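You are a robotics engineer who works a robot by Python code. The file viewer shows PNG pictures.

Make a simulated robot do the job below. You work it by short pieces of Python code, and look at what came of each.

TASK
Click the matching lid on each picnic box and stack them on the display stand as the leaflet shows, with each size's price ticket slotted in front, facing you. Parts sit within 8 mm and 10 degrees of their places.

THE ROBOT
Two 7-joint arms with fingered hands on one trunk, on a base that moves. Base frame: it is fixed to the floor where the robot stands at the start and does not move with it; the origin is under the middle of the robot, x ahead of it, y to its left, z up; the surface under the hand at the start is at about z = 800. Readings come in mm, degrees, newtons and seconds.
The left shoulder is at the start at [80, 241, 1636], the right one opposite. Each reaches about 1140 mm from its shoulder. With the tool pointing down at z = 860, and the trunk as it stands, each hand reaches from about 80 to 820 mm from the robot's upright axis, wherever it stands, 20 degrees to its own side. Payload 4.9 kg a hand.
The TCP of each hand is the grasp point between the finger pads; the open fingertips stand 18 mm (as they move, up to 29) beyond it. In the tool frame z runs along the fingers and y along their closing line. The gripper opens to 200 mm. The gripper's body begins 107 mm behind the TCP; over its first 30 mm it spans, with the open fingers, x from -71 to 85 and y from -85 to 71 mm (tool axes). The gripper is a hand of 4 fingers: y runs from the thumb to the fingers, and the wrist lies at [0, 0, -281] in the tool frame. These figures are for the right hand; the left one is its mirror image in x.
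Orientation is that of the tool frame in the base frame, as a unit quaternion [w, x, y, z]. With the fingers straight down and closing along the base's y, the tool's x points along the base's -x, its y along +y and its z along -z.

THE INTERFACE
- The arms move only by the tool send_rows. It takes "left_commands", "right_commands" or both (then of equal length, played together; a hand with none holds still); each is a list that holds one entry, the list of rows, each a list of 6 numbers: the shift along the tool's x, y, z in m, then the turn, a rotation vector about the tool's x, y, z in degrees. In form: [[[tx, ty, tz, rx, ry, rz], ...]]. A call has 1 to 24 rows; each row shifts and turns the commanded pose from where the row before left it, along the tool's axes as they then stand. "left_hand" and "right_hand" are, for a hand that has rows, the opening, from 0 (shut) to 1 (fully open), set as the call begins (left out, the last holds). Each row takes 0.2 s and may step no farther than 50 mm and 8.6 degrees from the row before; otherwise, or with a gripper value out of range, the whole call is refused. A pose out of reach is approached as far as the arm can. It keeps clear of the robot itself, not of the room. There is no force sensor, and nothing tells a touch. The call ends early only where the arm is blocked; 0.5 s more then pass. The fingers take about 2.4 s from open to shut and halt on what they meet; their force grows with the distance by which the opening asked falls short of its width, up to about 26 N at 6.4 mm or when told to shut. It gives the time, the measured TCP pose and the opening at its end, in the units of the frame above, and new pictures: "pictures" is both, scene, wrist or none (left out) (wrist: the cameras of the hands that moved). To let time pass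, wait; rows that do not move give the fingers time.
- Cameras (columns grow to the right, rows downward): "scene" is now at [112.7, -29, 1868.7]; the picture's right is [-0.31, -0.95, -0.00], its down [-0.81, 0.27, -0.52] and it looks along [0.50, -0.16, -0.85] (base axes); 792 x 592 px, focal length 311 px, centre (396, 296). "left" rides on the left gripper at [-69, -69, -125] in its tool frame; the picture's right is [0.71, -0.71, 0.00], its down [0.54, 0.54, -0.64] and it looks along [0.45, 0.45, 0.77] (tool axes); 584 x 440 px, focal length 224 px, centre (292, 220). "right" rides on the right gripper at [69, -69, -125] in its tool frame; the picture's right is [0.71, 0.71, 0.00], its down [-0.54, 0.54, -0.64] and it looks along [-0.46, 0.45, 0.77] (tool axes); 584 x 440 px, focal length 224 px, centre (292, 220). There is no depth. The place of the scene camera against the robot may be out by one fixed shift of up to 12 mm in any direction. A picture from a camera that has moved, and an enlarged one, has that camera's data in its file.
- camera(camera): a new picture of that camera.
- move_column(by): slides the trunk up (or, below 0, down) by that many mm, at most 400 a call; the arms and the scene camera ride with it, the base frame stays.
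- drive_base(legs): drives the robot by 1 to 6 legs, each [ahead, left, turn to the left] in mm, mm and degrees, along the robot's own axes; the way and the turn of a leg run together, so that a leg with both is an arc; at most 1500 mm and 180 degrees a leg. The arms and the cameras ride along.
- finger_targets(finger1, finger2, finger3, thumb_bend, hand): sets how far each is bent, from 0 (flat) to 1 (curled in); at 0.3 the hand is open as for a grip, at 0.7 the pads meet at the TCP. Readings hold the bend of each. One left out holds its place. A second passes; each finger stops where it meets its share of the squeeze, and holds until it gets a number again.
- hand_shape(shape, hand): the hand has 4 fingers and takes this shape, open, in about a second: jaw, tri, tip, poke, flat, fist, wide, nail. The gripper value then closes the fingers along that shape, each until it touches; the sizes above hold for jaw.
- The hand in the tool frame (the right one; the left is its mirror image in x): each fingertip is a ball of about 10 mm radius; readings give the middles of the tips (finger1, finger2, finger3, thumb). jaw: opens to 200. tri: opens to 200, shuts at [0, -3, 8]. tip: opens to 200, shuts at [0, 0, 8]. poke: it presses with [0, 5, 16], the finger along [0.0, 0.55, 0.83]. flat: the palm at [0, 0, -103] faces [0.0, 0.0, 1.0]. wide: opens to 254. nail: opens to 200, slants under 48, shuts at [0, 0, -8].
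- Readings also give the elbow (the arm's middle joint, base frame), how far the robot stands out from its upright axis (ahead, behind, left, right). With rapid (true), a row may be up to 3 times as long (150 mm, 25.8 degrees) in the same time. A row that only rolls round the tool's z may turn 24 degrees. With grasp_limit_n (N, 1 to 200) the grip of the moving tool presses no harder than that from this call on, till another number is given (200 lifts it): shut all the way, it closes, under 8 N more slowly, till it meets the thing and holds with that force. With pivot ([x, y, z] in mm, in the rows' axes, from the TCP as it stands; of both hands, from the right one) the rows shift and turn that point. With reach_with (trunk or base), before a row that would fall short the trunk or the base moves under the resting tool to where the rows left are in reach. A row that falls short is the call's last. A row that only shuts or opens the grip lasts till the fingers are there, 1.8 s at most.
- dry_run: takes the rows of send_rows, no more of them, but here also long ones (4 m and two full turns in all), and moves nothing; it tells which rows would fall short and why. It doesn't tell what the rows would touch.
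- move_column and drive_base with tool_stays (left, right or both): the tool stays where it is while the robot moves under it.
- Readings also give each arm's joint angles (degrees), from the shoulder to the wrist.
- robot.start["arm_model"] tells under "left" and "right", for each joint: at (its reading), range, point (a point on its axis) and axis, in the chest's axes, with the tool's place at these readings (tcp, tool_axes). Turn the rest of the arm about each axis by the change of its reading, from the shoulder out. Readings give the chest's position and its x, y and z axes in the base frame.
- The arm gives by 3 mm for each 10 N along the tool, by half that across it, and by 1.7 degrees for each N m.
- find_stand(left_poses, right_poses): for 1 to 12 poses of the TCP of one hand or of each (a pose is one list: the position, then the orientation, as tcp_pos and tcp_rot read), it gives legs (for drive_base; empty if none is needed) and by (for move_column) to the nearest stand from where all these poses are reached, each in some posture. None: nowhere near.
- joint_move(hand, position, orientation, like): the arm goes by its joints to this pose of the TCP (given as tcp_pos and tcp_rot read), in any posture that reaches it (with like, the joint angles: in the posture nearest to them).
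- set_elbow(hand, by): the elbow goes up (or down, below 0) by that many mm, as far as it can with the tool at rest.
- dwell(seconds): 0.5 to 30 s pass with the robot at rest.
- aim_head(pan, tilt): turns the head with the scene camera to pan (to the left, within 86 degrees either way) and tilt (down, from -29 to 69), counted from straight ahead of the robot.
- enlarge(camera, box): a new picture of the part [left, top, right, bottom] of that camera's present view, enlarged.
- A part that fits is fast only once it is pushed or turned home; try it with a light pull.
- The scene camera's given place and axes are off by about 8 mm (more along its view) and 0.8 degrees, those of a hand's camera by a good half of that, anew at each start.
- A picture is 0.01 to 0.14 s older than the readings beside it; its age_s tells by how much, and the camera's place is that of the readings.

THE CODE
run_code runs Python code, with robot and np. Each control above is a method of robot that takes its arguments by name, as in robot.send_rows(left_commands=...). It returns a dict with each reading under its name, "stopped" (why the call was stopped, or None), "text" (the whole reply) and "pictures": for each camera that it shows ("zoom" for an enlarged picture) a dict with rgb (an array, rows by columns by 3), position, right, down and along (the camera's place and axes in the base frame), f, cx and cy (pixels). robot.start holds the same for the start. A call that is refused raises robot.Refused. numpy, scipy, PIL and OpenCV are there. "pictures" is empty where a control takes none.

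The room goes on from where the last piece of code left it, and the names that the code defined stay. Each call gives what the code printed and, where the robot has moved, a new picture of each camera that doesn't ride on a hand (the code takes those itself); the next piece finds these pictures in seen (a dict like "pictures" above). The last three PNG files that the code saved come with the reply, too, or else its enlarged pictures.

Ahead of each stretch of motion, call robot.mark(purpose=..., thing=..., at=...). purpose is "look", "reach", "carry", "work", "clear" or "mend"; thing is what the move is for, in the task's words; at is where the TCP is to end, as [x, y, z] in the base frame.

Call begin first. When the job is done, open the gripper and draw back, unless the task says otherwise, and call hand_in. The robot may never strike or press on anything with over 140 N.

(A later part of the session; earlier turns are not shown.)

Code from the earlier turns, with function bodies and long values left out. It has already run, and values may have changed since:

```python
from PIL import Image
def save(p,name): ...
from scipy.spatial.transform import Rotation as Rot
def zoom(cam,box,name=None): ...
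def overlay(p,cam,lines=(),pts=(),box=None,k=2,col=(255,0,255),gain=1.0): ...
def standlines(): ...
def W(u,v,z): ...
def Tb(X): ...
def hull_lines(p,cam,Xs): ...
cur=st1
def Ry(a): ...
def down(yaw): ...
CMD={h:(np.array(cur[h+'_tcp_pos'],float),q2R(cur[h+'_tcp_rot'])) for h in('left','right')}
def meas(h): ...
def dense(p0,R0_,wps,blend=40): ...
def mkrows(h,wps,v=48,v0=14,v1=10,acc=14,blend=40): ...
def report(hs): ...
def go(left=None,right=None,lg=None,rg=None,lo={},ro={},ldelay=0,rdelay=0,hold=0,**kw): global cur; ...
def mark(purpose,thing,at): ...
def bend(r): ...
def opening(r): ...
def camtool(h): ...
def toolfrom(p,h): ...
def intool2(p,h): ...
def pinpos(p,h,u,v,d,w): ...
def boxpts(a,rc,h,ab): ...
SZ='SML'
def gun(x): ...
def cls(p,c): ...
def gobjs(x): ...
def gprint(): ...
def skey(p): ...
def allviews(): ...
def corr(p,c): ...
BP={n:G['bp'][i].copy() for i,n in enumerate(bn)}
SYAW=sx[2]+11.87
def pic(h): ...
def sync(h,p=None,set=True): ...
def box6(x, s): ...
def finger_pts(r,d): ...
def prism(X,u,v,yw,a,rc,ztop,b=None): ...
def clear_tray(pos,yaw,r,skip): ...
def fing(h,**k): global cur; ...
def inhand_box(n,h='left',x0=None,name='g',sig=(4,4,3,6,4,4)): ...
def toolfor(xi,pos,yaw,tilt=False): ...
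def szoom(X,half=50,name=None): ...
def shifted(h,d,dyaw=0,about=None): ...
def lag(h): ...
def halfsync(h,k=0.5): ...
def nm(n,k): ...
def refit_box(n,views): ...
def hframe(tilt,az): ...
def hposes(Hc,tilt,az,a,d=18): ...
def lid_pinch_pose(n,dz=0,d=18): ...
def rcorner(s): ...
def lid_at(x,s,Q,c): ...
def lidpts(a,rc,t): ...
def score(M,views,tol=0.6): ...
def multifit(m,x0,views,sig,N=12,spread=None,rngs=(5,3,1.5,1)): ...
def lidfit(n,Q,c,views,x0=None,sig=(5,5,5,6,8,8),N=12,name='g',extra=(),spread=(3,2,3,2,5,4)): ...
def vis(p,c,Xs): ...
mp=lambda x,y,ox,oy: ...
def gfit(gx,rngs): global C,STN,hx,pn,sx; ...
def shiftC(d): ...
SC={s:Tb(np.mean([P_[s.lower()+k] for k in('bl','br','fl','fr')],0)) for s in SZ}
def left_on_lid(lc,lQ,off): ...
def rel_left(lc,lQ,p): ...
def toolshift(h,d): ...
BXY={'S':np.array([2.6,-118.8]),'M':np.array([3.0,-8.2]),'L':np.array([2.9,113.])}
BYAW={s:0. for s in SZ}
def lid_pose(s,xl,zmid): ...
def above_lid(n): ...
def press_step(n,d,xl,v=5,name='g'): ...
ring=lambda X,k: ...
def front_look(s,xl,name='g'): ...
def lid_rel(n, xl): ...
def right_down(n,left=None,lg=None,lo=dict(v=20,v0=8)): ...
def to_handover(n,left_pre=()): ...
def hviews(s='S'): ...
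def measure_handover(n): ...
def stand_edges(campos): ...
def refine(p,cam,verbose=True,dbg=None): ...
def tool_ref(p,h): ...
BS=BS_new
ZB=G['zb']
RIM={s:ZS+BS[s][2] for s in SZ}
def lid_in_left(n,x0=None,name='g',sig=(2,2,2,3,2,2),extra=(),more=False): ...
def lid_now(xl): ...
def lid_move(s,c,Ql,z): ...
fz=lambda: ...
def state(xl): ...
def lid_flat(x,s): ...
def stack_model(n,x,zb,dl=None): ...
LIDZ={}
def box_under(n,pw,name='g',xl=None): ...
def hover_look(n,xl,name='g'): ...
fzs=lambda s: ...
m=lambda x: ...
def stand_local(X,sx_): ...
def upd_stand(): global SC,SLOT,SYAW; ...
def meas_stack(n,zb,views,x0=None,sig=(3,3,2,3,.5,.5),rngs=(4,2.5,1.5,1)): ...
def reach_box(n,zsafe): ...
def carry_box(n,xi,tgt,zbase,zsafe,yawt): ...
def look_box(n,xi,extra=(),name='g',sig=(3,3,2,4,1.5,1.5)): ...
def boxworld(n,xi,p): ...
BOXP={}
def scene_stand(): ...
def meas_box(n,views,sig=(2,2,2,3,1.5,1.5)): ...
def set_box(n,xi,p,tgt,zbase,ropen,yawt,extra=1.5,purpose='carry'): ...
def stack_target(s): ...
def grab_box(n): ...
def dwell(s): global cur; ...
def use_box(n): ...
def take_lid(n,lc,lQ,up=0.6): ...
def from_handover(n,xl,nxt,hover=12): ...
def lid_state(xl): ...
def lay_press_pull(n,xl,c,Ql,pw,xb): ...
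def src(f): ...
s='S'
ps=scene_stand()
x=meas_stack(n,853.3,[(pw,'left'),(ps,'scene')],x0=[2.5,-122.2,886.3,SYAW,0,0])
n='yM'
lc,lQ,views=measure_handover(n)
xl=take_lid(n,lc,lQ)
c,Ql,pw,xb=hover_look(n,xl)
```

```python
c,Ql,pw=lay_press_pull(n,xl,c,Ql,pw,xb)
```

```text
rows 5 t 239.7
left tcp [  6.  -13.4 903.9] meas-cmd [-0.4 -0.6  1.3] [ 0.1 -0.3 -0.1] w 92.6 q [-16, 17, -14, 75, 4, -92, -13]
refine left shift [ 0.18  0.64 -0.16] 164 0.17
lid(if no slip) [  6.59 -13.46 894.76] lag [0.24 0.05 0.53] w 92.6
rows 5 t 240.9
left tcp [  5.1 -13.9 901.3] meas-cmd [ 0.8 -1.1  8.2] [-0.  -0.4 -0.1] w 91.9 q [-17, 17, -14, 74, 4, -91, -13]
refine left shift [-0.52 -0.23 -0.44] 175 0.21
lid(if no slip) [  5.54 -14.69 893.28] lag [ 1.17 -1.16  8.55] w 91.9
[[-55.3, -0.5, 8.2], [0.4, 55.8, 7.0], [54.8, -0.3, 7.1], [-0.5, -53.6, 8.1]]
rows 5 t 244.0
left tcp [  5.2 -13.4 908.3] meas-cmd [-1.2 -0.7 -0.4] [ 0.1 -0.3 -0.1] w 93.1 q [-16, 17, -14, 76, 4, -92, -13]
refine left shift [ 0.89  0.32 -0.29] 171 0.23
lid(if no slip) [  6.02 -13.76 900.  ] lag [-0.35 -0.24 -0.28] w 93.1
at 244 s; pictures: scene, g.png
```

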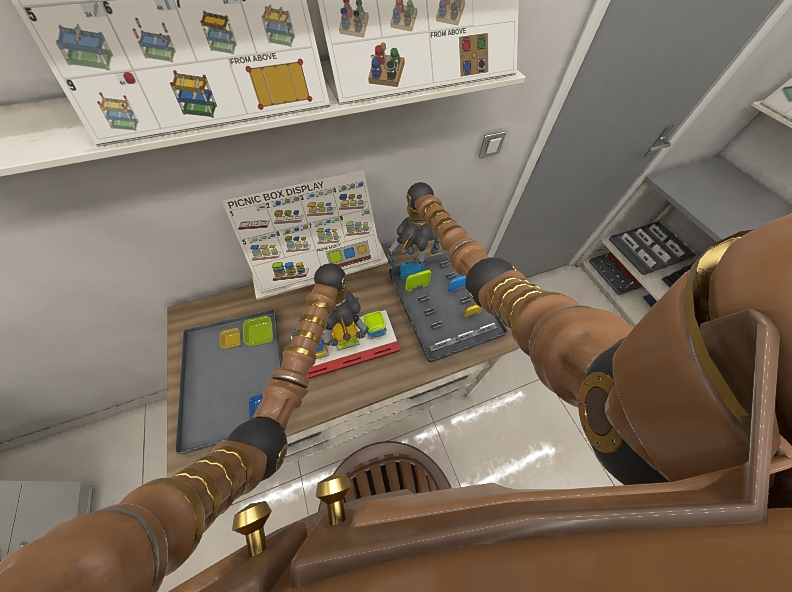

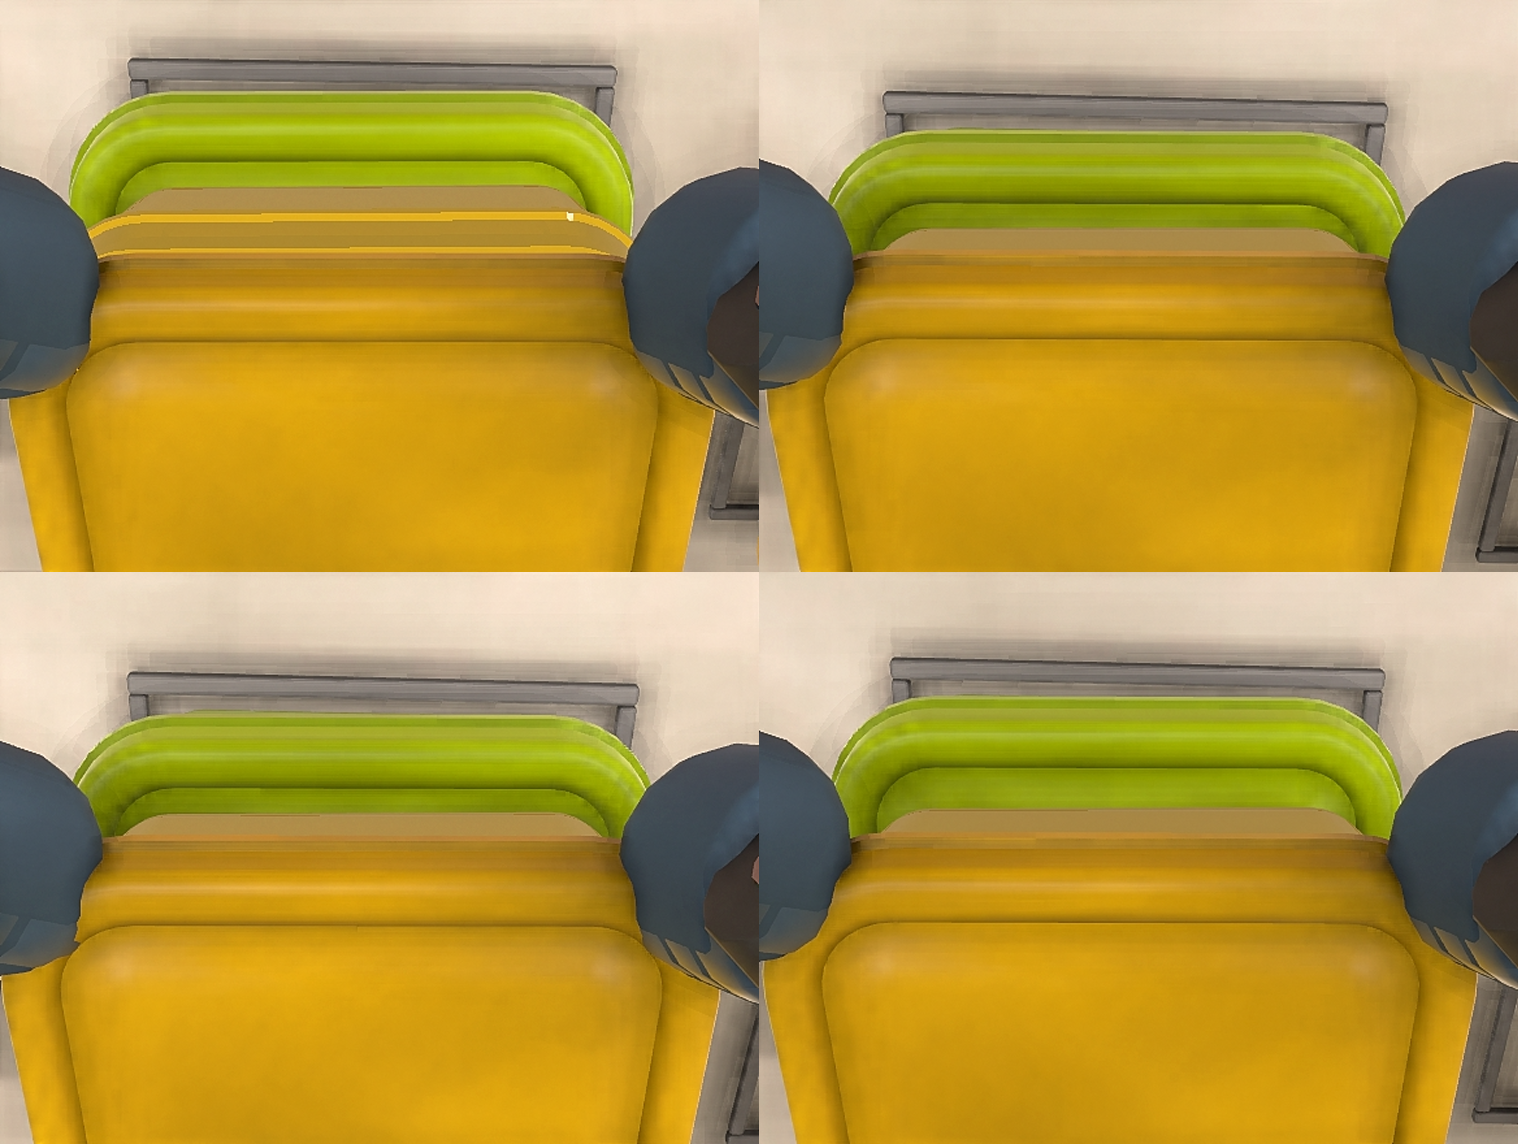

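```python
def set_release(n,xl,c,dz=-7.6):
    s=n[1];zb=RIM[s]-BS[s][2];tg=(SC[s][:2]+LIDZ[s][:2])/2;d=np.clip(tg-Tb(c)[:2],-2.5,2.5);print('recentre',d)
    mark('carry',nm(n,'picnic box'),shifted('left',[*d,dz])[0])
    go(left=[shifted('left',[*d,dz/2]),shifted('left',[*d,dz])],lo=dict(v=3,v0=3,v1=2,acc=1,blend=1),lg=0,grasp_limit_n=2)
    c,Ql,pw,l=lid_state(xl);assert l[2]>-0.3,'maybe not down'
    mark('clear',nm(n,'lid'),CMD['left'][0]+[0,0,50])
    go(left=[],hold=1,lg=opening(rcorner(s)+14),grasp_limit_n=200)
    pw=zoom('left',[120,20,464,280]);refine(pw,'left');ps=scene_stand()
    x=meas_stack(n,zb,[(pw,'left'),(ps,'scene')],x0=[*tg,RIM[s]+1,SYAW,0,0])
    Image.fromarray(overlay(pw,'left',hull_lines(pw,'left',[stack_model(n,x,zb)])+standlines(),k=1.5,gain=1.1)).save('g1.png')
    print(cur['left_fingertips'])
set_release(n,xl,c)
n='bL'
right_down(n,left=[shifted('left',[0,0,50])])
to_handover(n,[(W(8,-40,1000),down(-135))])
lc,lQ,views=measure_handover(n)
```

```text
recentre [-0.33  0.68]
rows 3 t 245.5
left tcp [  5.5 -12.6 900.9] meas-cmd [-0.5 -0.5 -0.2] [-0.  -0.4 -0.1] w 93.1 q [-16, 16, -14, 75, 4, -91, -13]
refine left shift [-0.56  0.74 -0.2 ] 162 0.13
lid(if no slip) [  5.94 -13.22 892.83] lag [-0.1  -0.4   0.15] w 93.1
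rows 1 t 246.9
left tcp [  5.3 -12.4 900.5] meas-cmd [-0.7 -0.3 -0.6] [ 0.1 -0.3 -0.1] w 113.8 q [-16, 17, -14, 75, 4, -91, -13]
refine left shift [-0.57  0.57 -0.15] 146 0.16
refine scene shift [ 0.21  0.   -0.17] 268 0.17
yM lid [  6.03 -13.21 894.57   0.05  -0.06  -0.42] (145, 0.11) off frame [-0.45 -1.36] over rim 0.54
[[-67.2, -0.5, 8.6], [-0.1, 66.6, 7.6], [66.8, 0.3, 8.4], [-0.2, -67.7, 9.1]]
bL lid was [ 193.4  -337.95    1.36] now [ 194.21 -337.89  856.99    1.24    0.05] (49, 0.08)
rows 5 t 249.0
left tcp [  5.5 -11.6 950.8] meas-cmd [-0.5  0.4 -0.3] [ 0.  -0.1  0. ] w 114.0 q [-16, 17, -14, 82, 4, -98, -13]
right tcp [ 192.6 -337.4  897.2] meas-cmd [-1.2  0.5  0.1] [ 0.2  0.  -0.2] w 69.3 q [19, 44, -36, 33, 26, -72, -2]
lag [ 0.   -0.03 -0.16]
right bend [0.41, 0.71, 0.41, 0.7] tips [[80.8, -0.6, 9.4], [-0.1, 7.1, 6.0], [-80.4, 0.5, 9.2], [-0.1, -10.7, 9.3]] w 67.1 None
rows 20 t 255.2
left tcp [  24.  -134.1 1037.3] meas-cmd [-1.1 -1.5  1.2] [0.3 0.1 0.2] w 133.7 q [-15, 21, -4, 75, 48, -90, -37]
right tcp [   4.9 -200.4 1027.7] meas-cmd [-2.3 -1.2  1.2] [-0.3  0.   0.4] w 67.1 q [28, 6, -7, 90, 54, -100, 90]
left_fingertips : [[-76.9, -0.2, 8.2], [0.6, 76.2, 8.3], [76.7, -0.4, 8.0], [0.2, -76.2, 8.5]]
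right_fingertips : [[80.8, -0.6, 9.4], [0.0, 6.2, 6.3], [-80.4, 0.5, 9.2], [-0.1, -10.7, 9.3]]
   467.5 [-1.87 -0.53 -2.8   0.88  2.83 -1.56] (401, 0.23)
   467.3 [-1.87 -0.52 -2.8   0.89  2.82 -1.56] (401, 0.23)
   467.0 [-1.87 -0.53 -2.79  0.88  2.83 -1.55] (400, 0.23)
lid in left hand (l,-e,n) [ -2.01   0.17 -55.25] angles z,x,y [ 0.58  2.65 -1.4 ]
at 255 s; pictures: scene, g1.png, g.png
```

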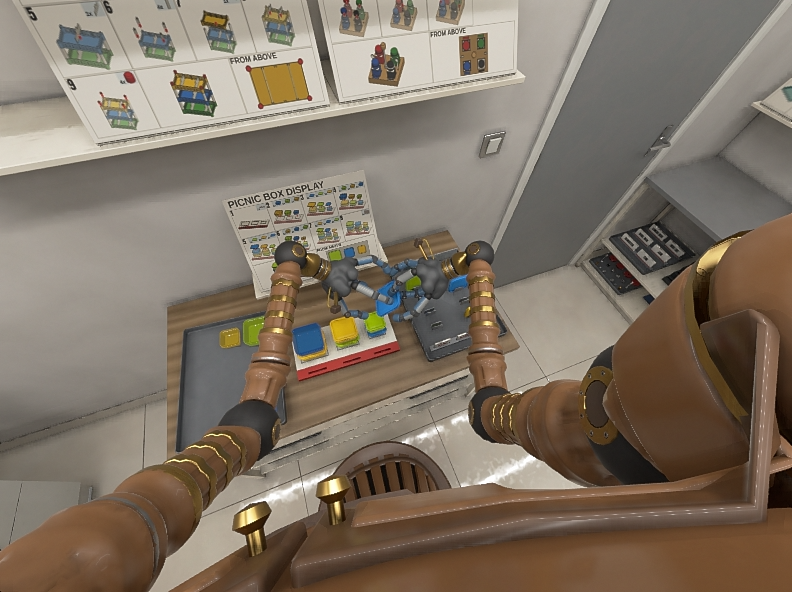

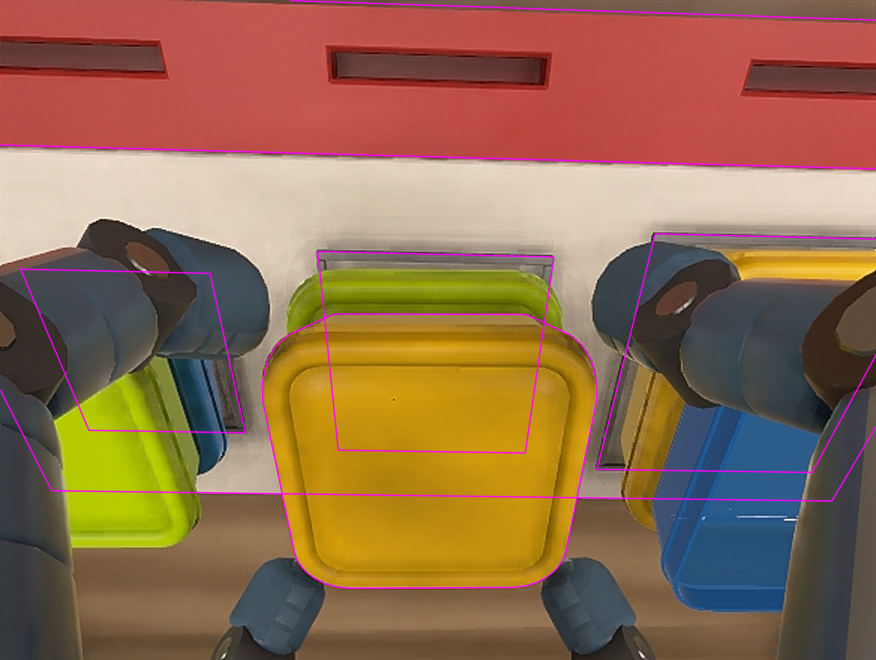

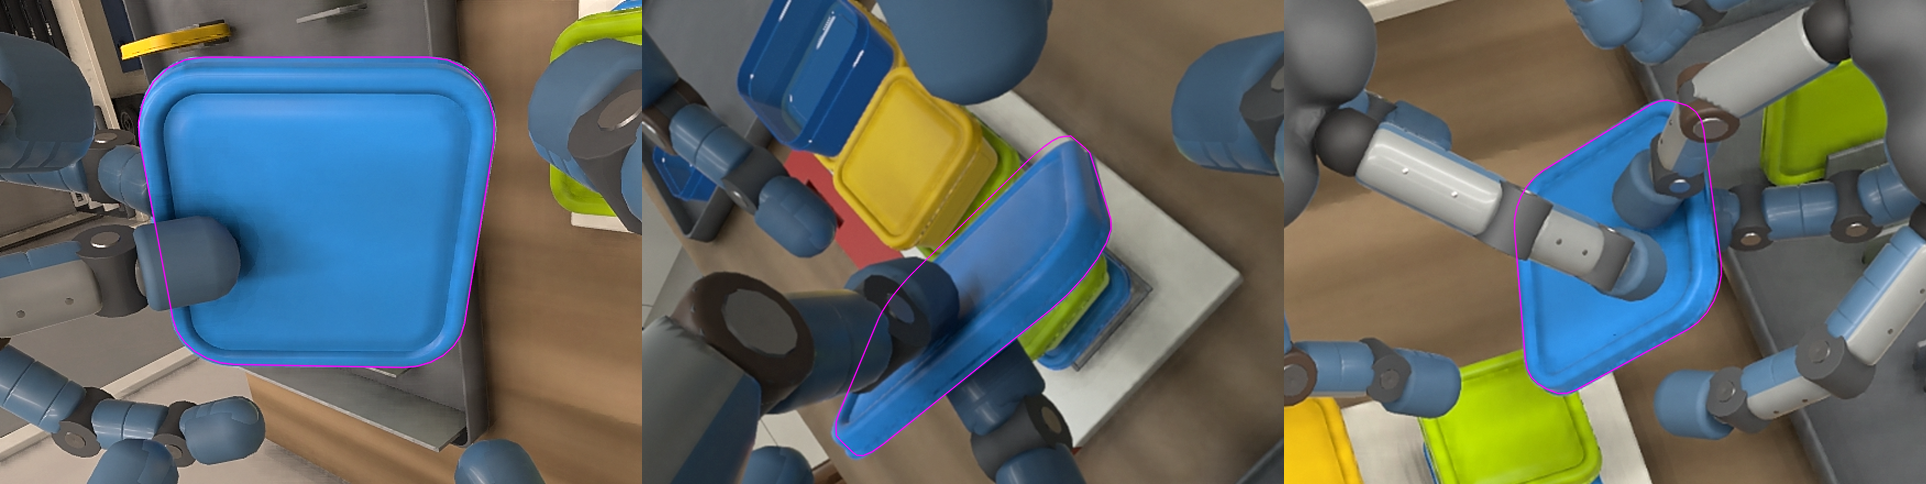

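```python
use_box(n);print(BXY['L'],RIM['L'],BYAW['L'])
xl=take_lid(n,lc,lQ)
from_handover(n,xl,above_lid('yS'))
c,Ql,pw,xb=hover_look(n,xl)
```

```text
[  6.81 109.38] 903.2327961770364 -0.7256016757178592
rows 5 t 256.6
left tcp [  13.4 -165.2 1005.6] meas-cmd [-0.6  0.1  0.2] [-0.3  0.1 -0.2] w 133.7 q [-18, 20, -6, 73, 46, -84, -36]
bL lid in left [ 0.88  0.04 -9.22 -0.42 -1.27 -0.53] (178, 0.1) | at [  13.22 -170.82  998.54] yaw,tilts [-18.92 -44.44  12.41]
rows 1 t 258.1
left tcp [  13.3 -165.2 1005.4] meas-cmd [-0.7  0.1  0. ] [-0.2  0.1 -0.3] w 109.5 q [-18, 20, -6, 73, 46, -84, -36]
[[-63.6, 0.4, 7.4], [-1.0, 65.1, 8.3], [65.5, 0.1, 8.2], [0.1, -64.3, 8.3]]
right bend [0.41, 0.67, 0.41, 0.65] tips [[80.8, -0.6, 9.4], [0.2, 19.2, 7.9], [-80.4, 0.5, 9.2], [0.0, -22.6, 8.9]] w 69.8 None
bL lid in left [ 0.99  0.11 -8.66 -0.22 -1.23 -0.51] (146, 0.09) | at [  13.34 -170.45  998.9 ] yaw,tilts [-18.71 -44.4   12.4 ]
rows 20 t 263.4
left tcp [  7.2 109.6 922.9] meas-cmd [ 1.4  0.3 -1. ] [-0.2  0.  -0.2] w 109.9 q [-7, 10, -9, 87, 2, -96, -28]
right tcp [ -51.6 -493.4  934.4] meas-cmd [-0.8  0.8 -0.6] [0.2 0.1 0.1] w 69.8 q [64, 14, -43, 87, 10, -97, -24]
refine left shift [0.04 1.22 0.09] 136 0.1
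lid [  8.45 109.88 914.34] [-1.09 -1.3  -0.5 ]
box under [  7.78 109.08 903.24  -0.87   0.    -0.  ] (32, 0.15) prior [  6.81 109.38] -0.7256016757178592
at 263 s; pictures: scene, g0.png, g.png
```

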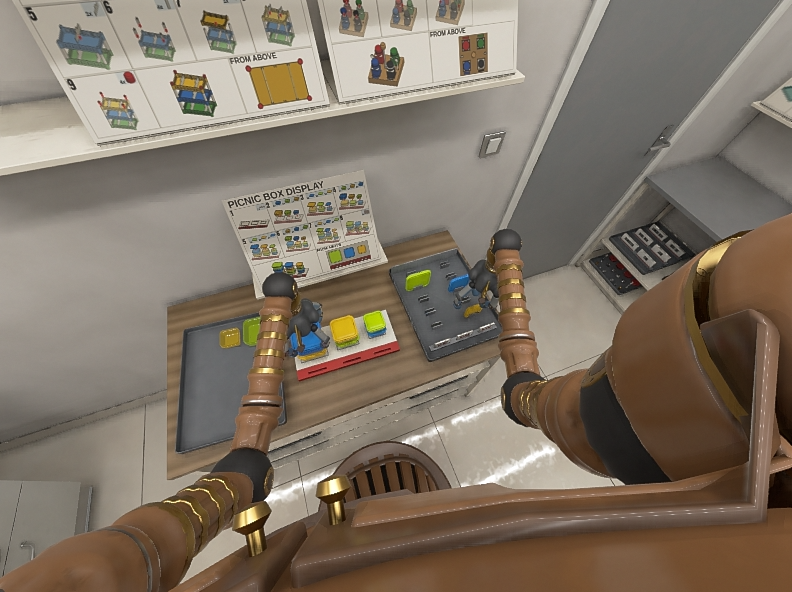

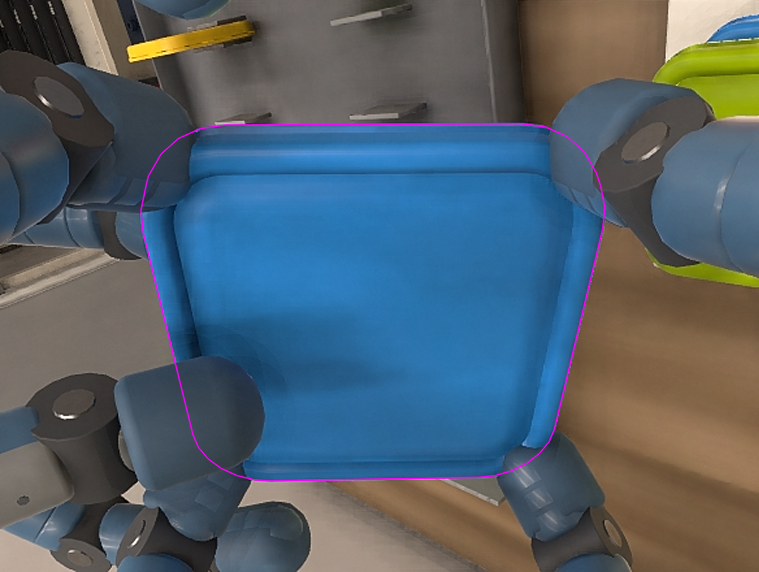

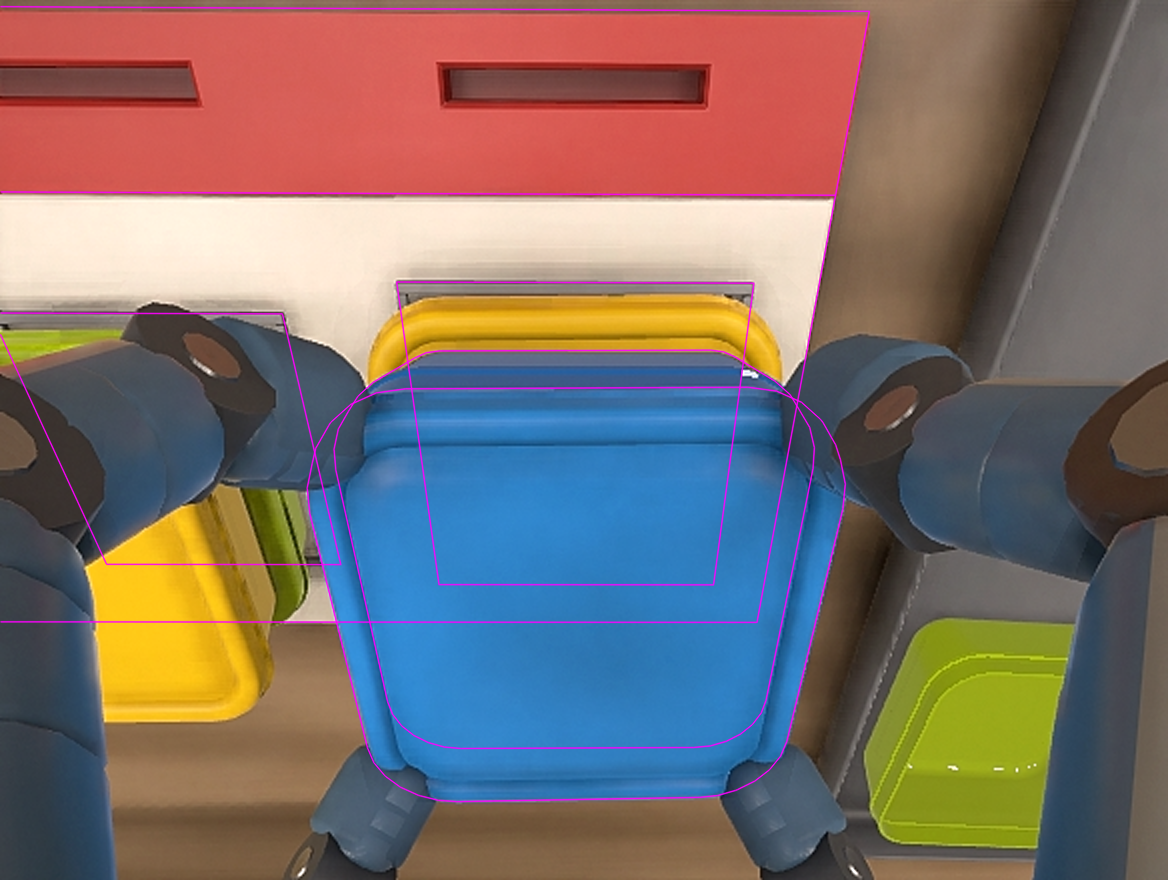

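```python
c,Ql,pw=lay_press_pull(n,xl,c,Ql,pw,xb)
```

```text
rows 5 t 264.8
left tcp [  6.  107.9 912.4] meas-cmd [-0.4 -1.   0.3] [-0.2  0.   0.1] w 110.4 q [-8, 10, -10, 85, 1, -95, -26]
refine left shift [-0.51  0.56 -0.19] 123 0.16
lid(if no slip) [  7.06 108.96 903.86] lag [-0.25 -0.25  0.43] w 110.4
rows 5 t 266.1
left tcp [  5.7 106.9 908.5] meas-cmd [ 1.3 -2.   5.9] [-0.3 -0.4  0.2] w 108.8 q [-8, 10, -10, 84, 1, -94, -26]
refine left shift [-0.75  1.24  0.09] 120 0.22
lid(if no slip) [  6.4  108.76 901.16] lag [ 1.04 -0.42  7.23] w 108.8
[[-64.2, -0.2, 7.0], [0.5, 63.6, 7.4], [65.0, -0.4, 7.0], [-0.2, -63.7, 8.4]]
rows 5 t 267.8
left tcp [  6.3 108.5 917.4] meas-cmd [-0.1 -0.5  0.6] [-0.2  0.   0.2] w 111.8 q [-8, 10, -10, 86, 1, -96, -26]
refine left shift [-0.5  -0.24 -0.46] 120 0.1
lid(if no slip) [  6.99 109.23 908.42] lag [-0.32  0.04  0.26] w 111.8
at 268 s; pictures: scene, g.png
```

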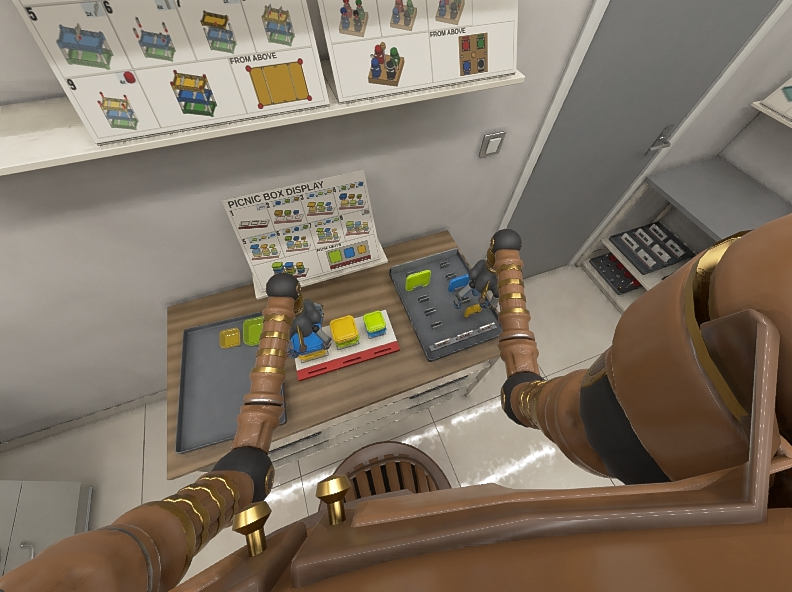

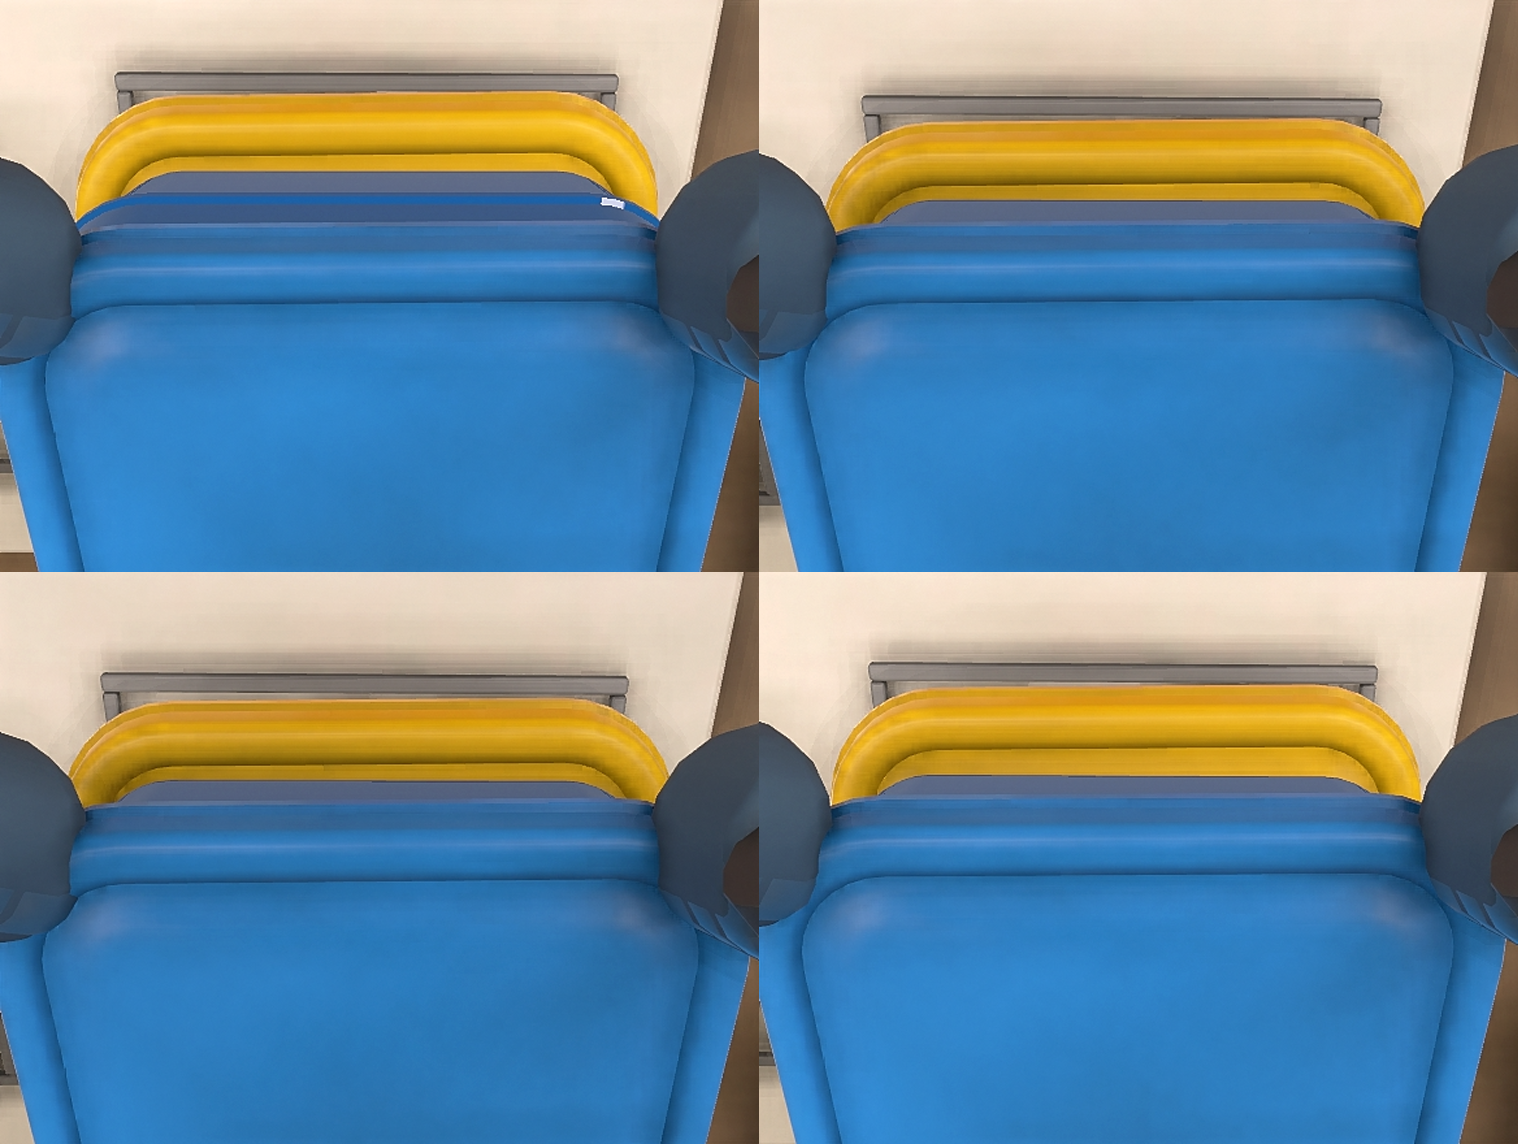

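```python
set_release(n,xl,c,dz=-7.8)
go(left=[shifted('left',[0,0,42])],lo=dict(v=20,v0=8,v1=14))
n='yS'
def reach_box2(n,zsafe,lg=None):
    u,v,yw=BP[n];zt=ZB+BS[n[1]][2]+3.5;p0,R0_=CMD['left'];R=down(-90+yw)
    mark('reach',nm(n,'picnic box'),W(u,v,zt))
    t0=Tb(p0);w=[]
    if t0[2]<zsafe-3: w.append((W(t0[0],t0[1],zsafe),R0_))
    w.append((W(t0[0]*.6+u*.4,max(t0[1]+30,min(v-40,240)),zsafe),Rot.from_rotvec(.6*Rot.from_matrix(R@R0_.T).as_rotvec()).as_matrix()@R0_))
    go(left=w+[(W(u,v-12,max(zt+62,min(zsafe,920))),R),(W(u,v,zt+36),R)],lo=dict(blend=40,v0=12,v1=8),lg=lg)
reach_box2(n,955,lg=opening(48))
fing('left',finger1=1,finger3=1,finger2=bend(48),thumb=bend(48))
p=zoom('left',[150,70,434,284]);save(p,'g.png')
```

```text
recentre [ 0.54 -0.06]
rows 3 t 269.2
left tcp [  5.5 108.9 911.2] meas-cmd [-1.4  0.   2.2] [-0.2 -0.1  0.2] w 111.8 q [-8, 10, -10, 84, 1, -95, -26]
refine left shift [-0.04  0.73  0.02] 122 0.16
lid(if no slip) [  7.24 108.86 901.7 ] lag [-0.61 -0.28  1.34] w 111.8
rows 1 t 270.5
left tcp [  4.  108.2 908.7] meas-cmd [-2.9 -0.7 -0.3] [-0.1 -0.   0.1] w 133.6 q [-8, 10, -10, 84, 1, -95, -26]
refine left shift [-1.42  0.46 -0.67] 119 0.18
refine scene shift [ 0.53 -0.14 -0.92] 326 0.19
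bL lid [  7.03 108.68 903.33  -0.8   -0.11  -0.14] (167, 0.2) off frame [-1.65 -0.37] over rim 0.1
[[-76.3, 0.5, 8.0], [0.0, 75.9, 7.9], [77.4, -0.7, 7.7], [-0.6, -77.0, 7.6]]
rows 3 t 271.6
left tcp [  4.5 108.1 950.3] meas-cmd [-2.4 -0.8 -0.7] [-0.3 -0.1  0.2] w 133.7 q [-8, 10, -9, 90, 1, -100, -26]
rows 11 t 274.8
left tcp [132.7 377.4 874.6] meas-cmd [-0.5 -0.1 -0.9] [ 0.  -0.2  0. ] w 75.0 q [8, 27, 8, 55, -3, -82, -15]
left bend [0.75, 0.54, 0.75, 0.54] tips [[-9.0, -0.4, -8.2], [-0.3, 50.1, 8.4], [10.3, 0.1, -8.9], [0.1, -50.5, 8.2]] w 38.3 None
at 276 s; pictures: scene, g1.png, g.png
```

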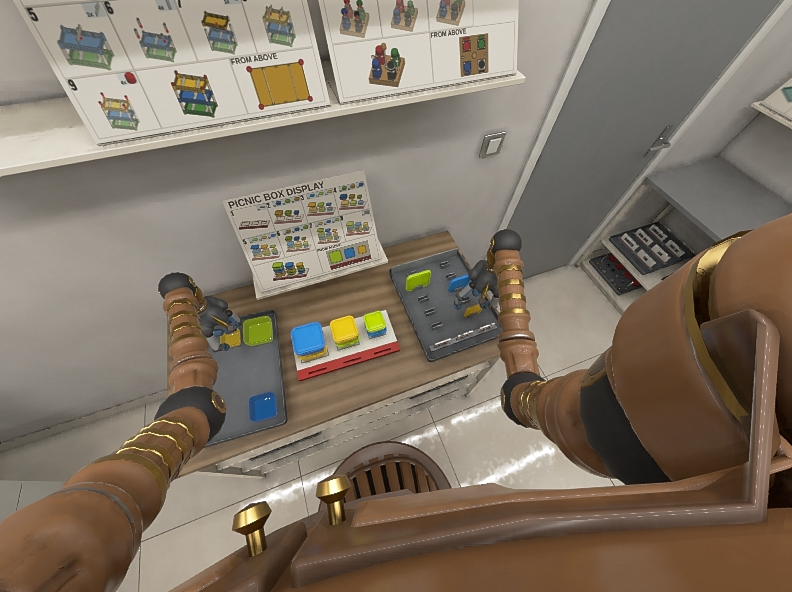

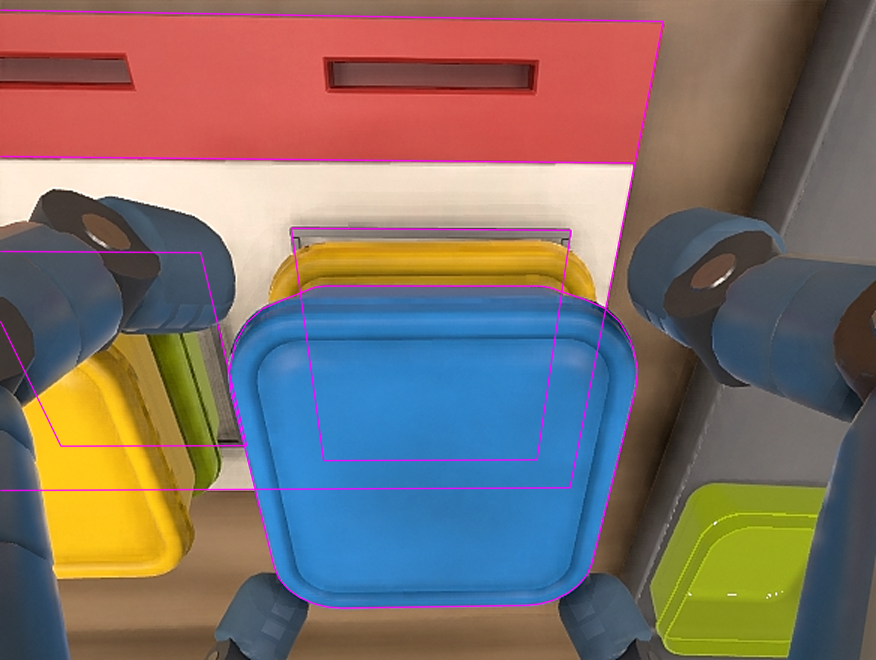

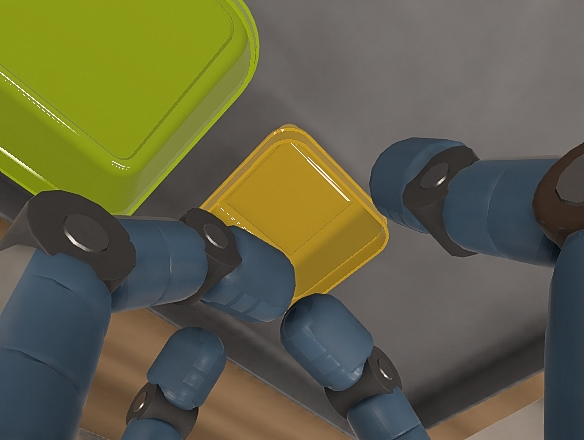

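```python
ps=scene_stand();print({k:v.round(1) for k,v in LIDZ.items()})
Image.fromarray(overlay(ps,'scene',hull_lines(ps,'scene',[lid_flat(LIDZ[k],k) for k in SZ])+standlines(),k=1.3)).save('g1.png')
xi=grab_box(n);s='S'
tg,zb_,yt=stack_target(s);print(tg,zb_,yt)
carry_box(n,xi,tg,zb_,970,yt)
f=np.array(cur['left_fingertips']);xi[1]=(f[1,1]+f[3,1])/2
xi,p=look_box(n,xi,[lid_flat(LIDZ[s],s)])
```

```text
refine scene shift [ 0.47 -0.07 -0.83] 365 0.22
{'S': array([   3.7, -121.8,  886.8,    0.6,   -0. ,   -0.1]), 'M': array([  6. , -13.2, 894.6,   0.1,  -0.1,  -0.4]), 'L': array([  7. , 108.7, 903.3,  -0.8,  -0.1,  -0.1])}
yS was [133.24 377.54  -3.35] now [133.49 376.67  -3.44] (53, 0.12)
{'f2': (42.7, 'gL'), 'th': (42.2, 'gL')}
rows 4 t 277.4
left tcp [131.3 376.3 839.8] meas-cmd [-2.1 -0.7  0.3] [ 0.  -0.2  0.1] w 39.5 q [8, 29, 7, 47, -4, -76, -15]
lag [-0.37 -0.05  0.43]
left bend [0.78, 0.59, 0.78, 0.58] tips [[-5.7, -0.4, -15.6], [-0.1, 38.4, 9.0], [8.2, 0.7, -15.6], [0.3, -38.1, 8.0]] w 30.0 None
[   4.1 -121.8] 890.1491762628102 -0.21544498105666565
rows 17 t 283.3
left tcp [   4.8 -121.2  938.2] meas-cmd [0.9 0.6 0.7] [-0.3  0.2 -0.3] w 28.1 q [-31, 24, -7, 69, 3, -92, 39]
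left_fingertips : [[-5.7, -0.4, -15.6], [1.3, 39.2, 8.8], [8.0, -0.6, -16.6], [-0.9, -35.3, 8.4]]
refine left shift [-1.35  0.09  0.11] 105 0.08
in hand [ 0.97  2.2   3.38 -0.63 -0.16  0.21] (37, 0.08) | rim at [   5.95 -118.97  935.59] bottom at [   5.94 -118.95  903.69] yaw,tilts [-89.72   0.05   0.03]
at 283 s; pictures: scene, g1.png, g.png
```

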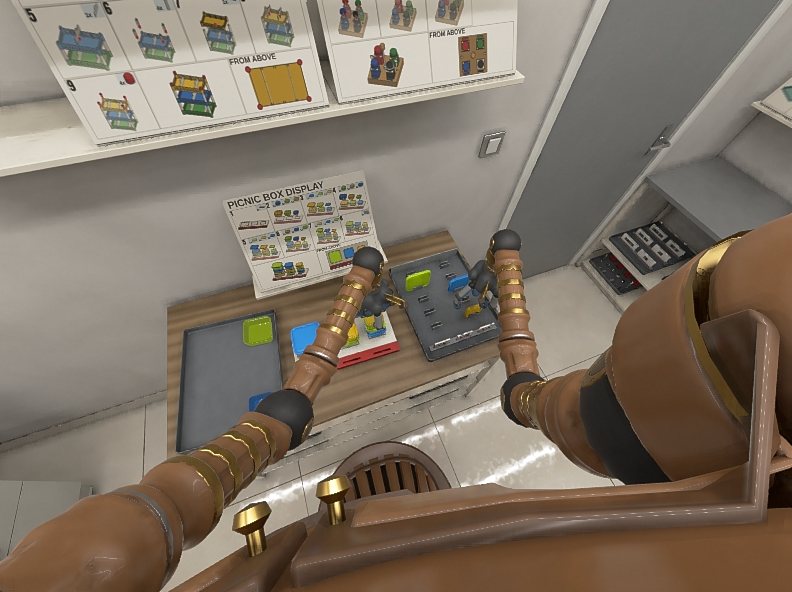

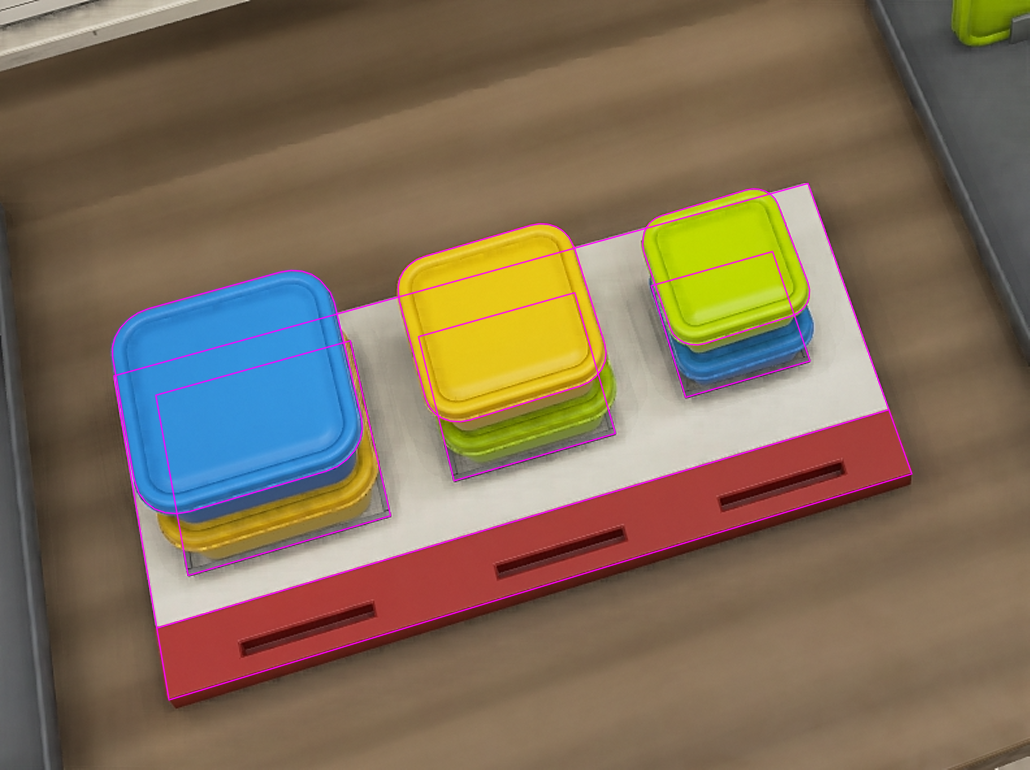

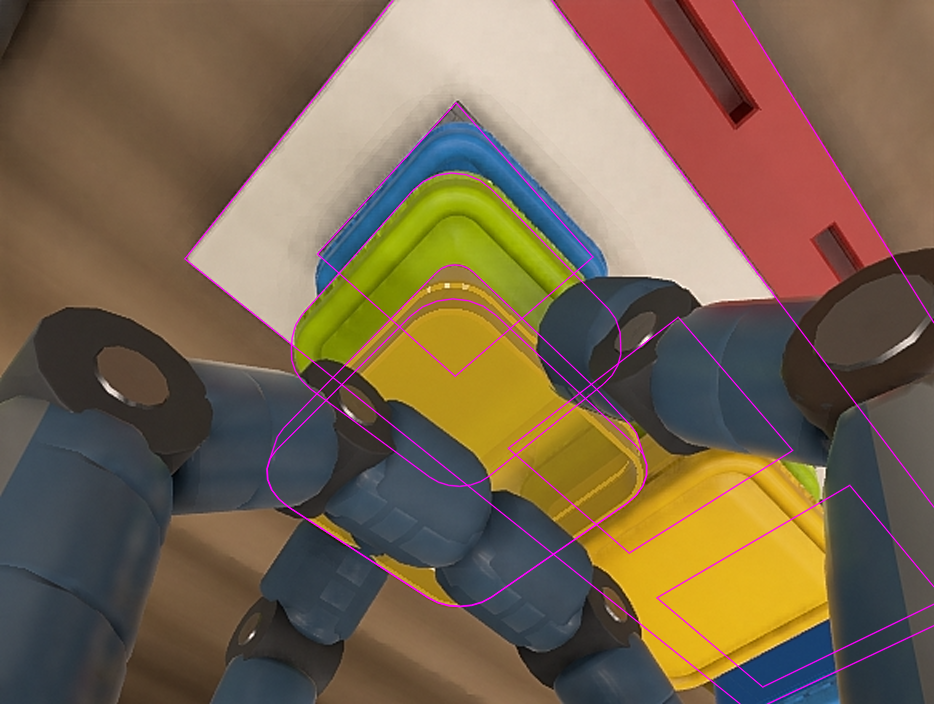

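```python
p=set_box(n,xi,p,tg,zb_,56,yt,extra=1.6)
BOXP[n]=meas_box(n,[(p,'left'),(scene_stand(),'scene')]);print(cur['left_fingertips'])
```

```text
corr [-1.85 -2.83] -15.1 -0.5
rows 4 t 284.4
left tcp [   2.6 -124.   924.2] meas-cmd [ 0.7 -1.3  0.4] [0.1 0.  0.4] w 28.1 q [-31, 24, -7, 66, 3, -90, 39]
pinch [ 1.3 39.2  8.8] [ -0.9 -35.3   8.4]
refine left shift [-0.5   1.14 -0.27] 106 0.11
in hand [ 0.86  2.3   3.29 -0.68 -0.11  0.19] (38, 0.05) | rim at [   4.02 -122.03  922.53] bottom at [   3.97 -121.99  890.64] yaw,tilts [-89.75   0.07   0.1 ]
lag [-0.18 -0.12  2.  ]
left bend [0.78, 0.52, 0.78, 0.51] tips [[-7.6, 0.1, -17.4], [-0.9, 56.1, 8.2], [8.0, -0.6, -16.6], [0.2, -58.8, 9.0]] w 48.1 None
refine left shift [-0.62  1.26 -0.79] 162 0.19
in hand [ 1.5   0.27  2.61 -0.74 -0.28  0.23] (48, 0.08) | rim at [   2.7  -121.84  921.63] bottom at [   2.72 -121.8   889.73] yaw,tilts [-89.76   0.08  -0.04]
bottom over lid mid 2.884979613113387
refine scene shift [ 0.43 -0.1  -0.77] 186 0.17
yS box [   2.69 -121.89  921.51    0.55    0.26   -0.26] (80, 0.14) off frame [-1.78 -0.06] bottom over lid mid 2.77
[[-7.6, 0.1, -17.4], [-0.9, 56.1, 8.2], [8.0, -0.6, -16.6], [0.2, -58.8, 9.0]]
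at 285 s; pictures: scene, g0.png
```

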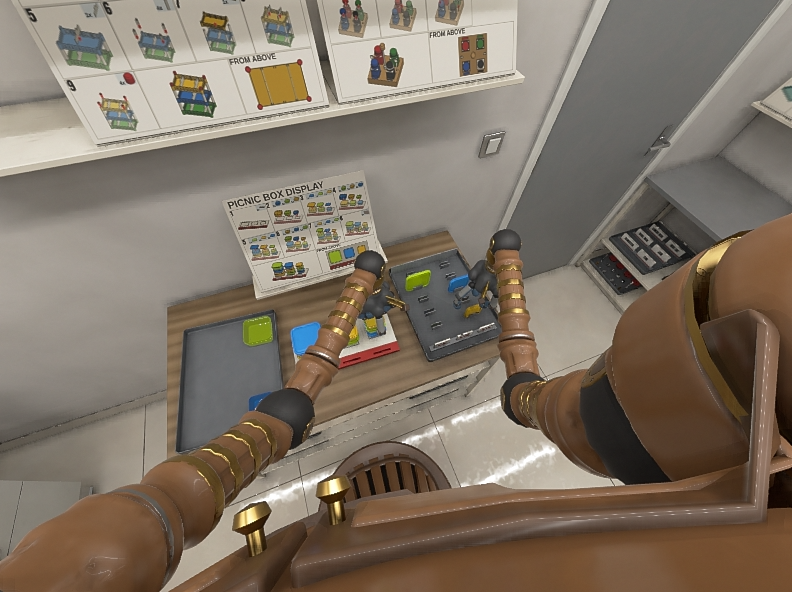

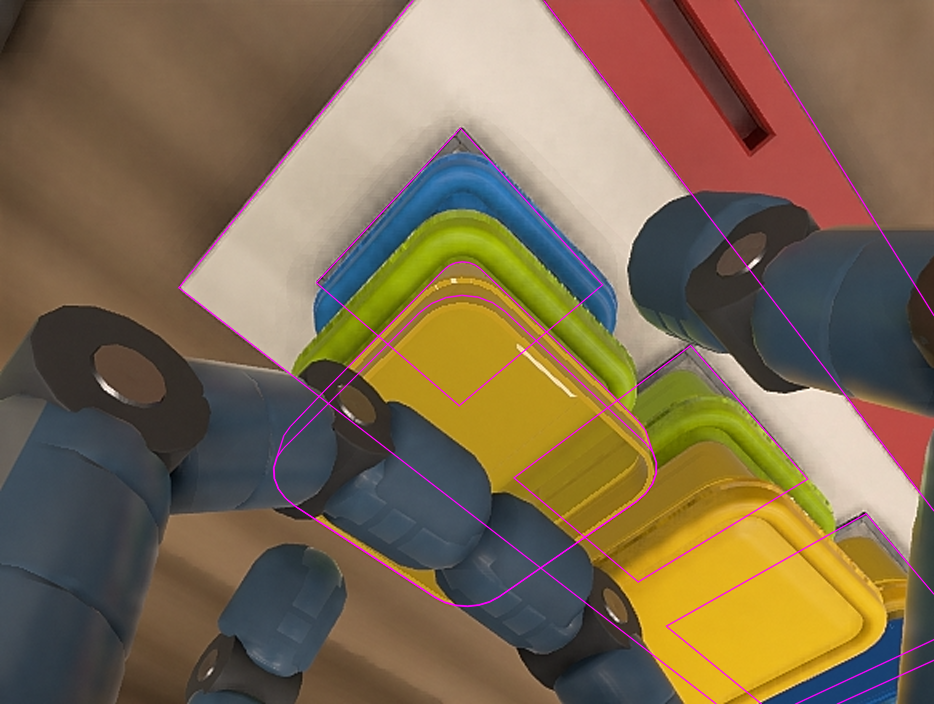

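```python
n='bM';s='M'
reach_box(n,965)
p=zoom('left',[60,0,524,350]);u,v,yw=BP[n]
lines=[[W(uu,v-70,825),W(uu,v+70,825)] for uu in(-211,-216)]
Image.fromarray(overlay(p,'left',lines+hull_lines(p,'left',[box6([u,v,ZB+36,yw,0,0],'M')]),k=2,gain=1.2)).save('g.png');print(cur['left_fingertips'])
```

```text
rows 15 t 289.5
left tcp [-147.5  294.3  873.7] meas-cmd [-2.3 -1.7  0.2] [0.  0.  0.2] w 47.8 q [-5, -13, 9, 104, 2, -91, -5]
[[-7.6, 0.1, -17.4], [-0.6, 57.1, 8.0], [8.0, -0.6, -16.6], [-0.1, -57.4, 7.9]]
at 289 s; pictures: scene, g.png
```

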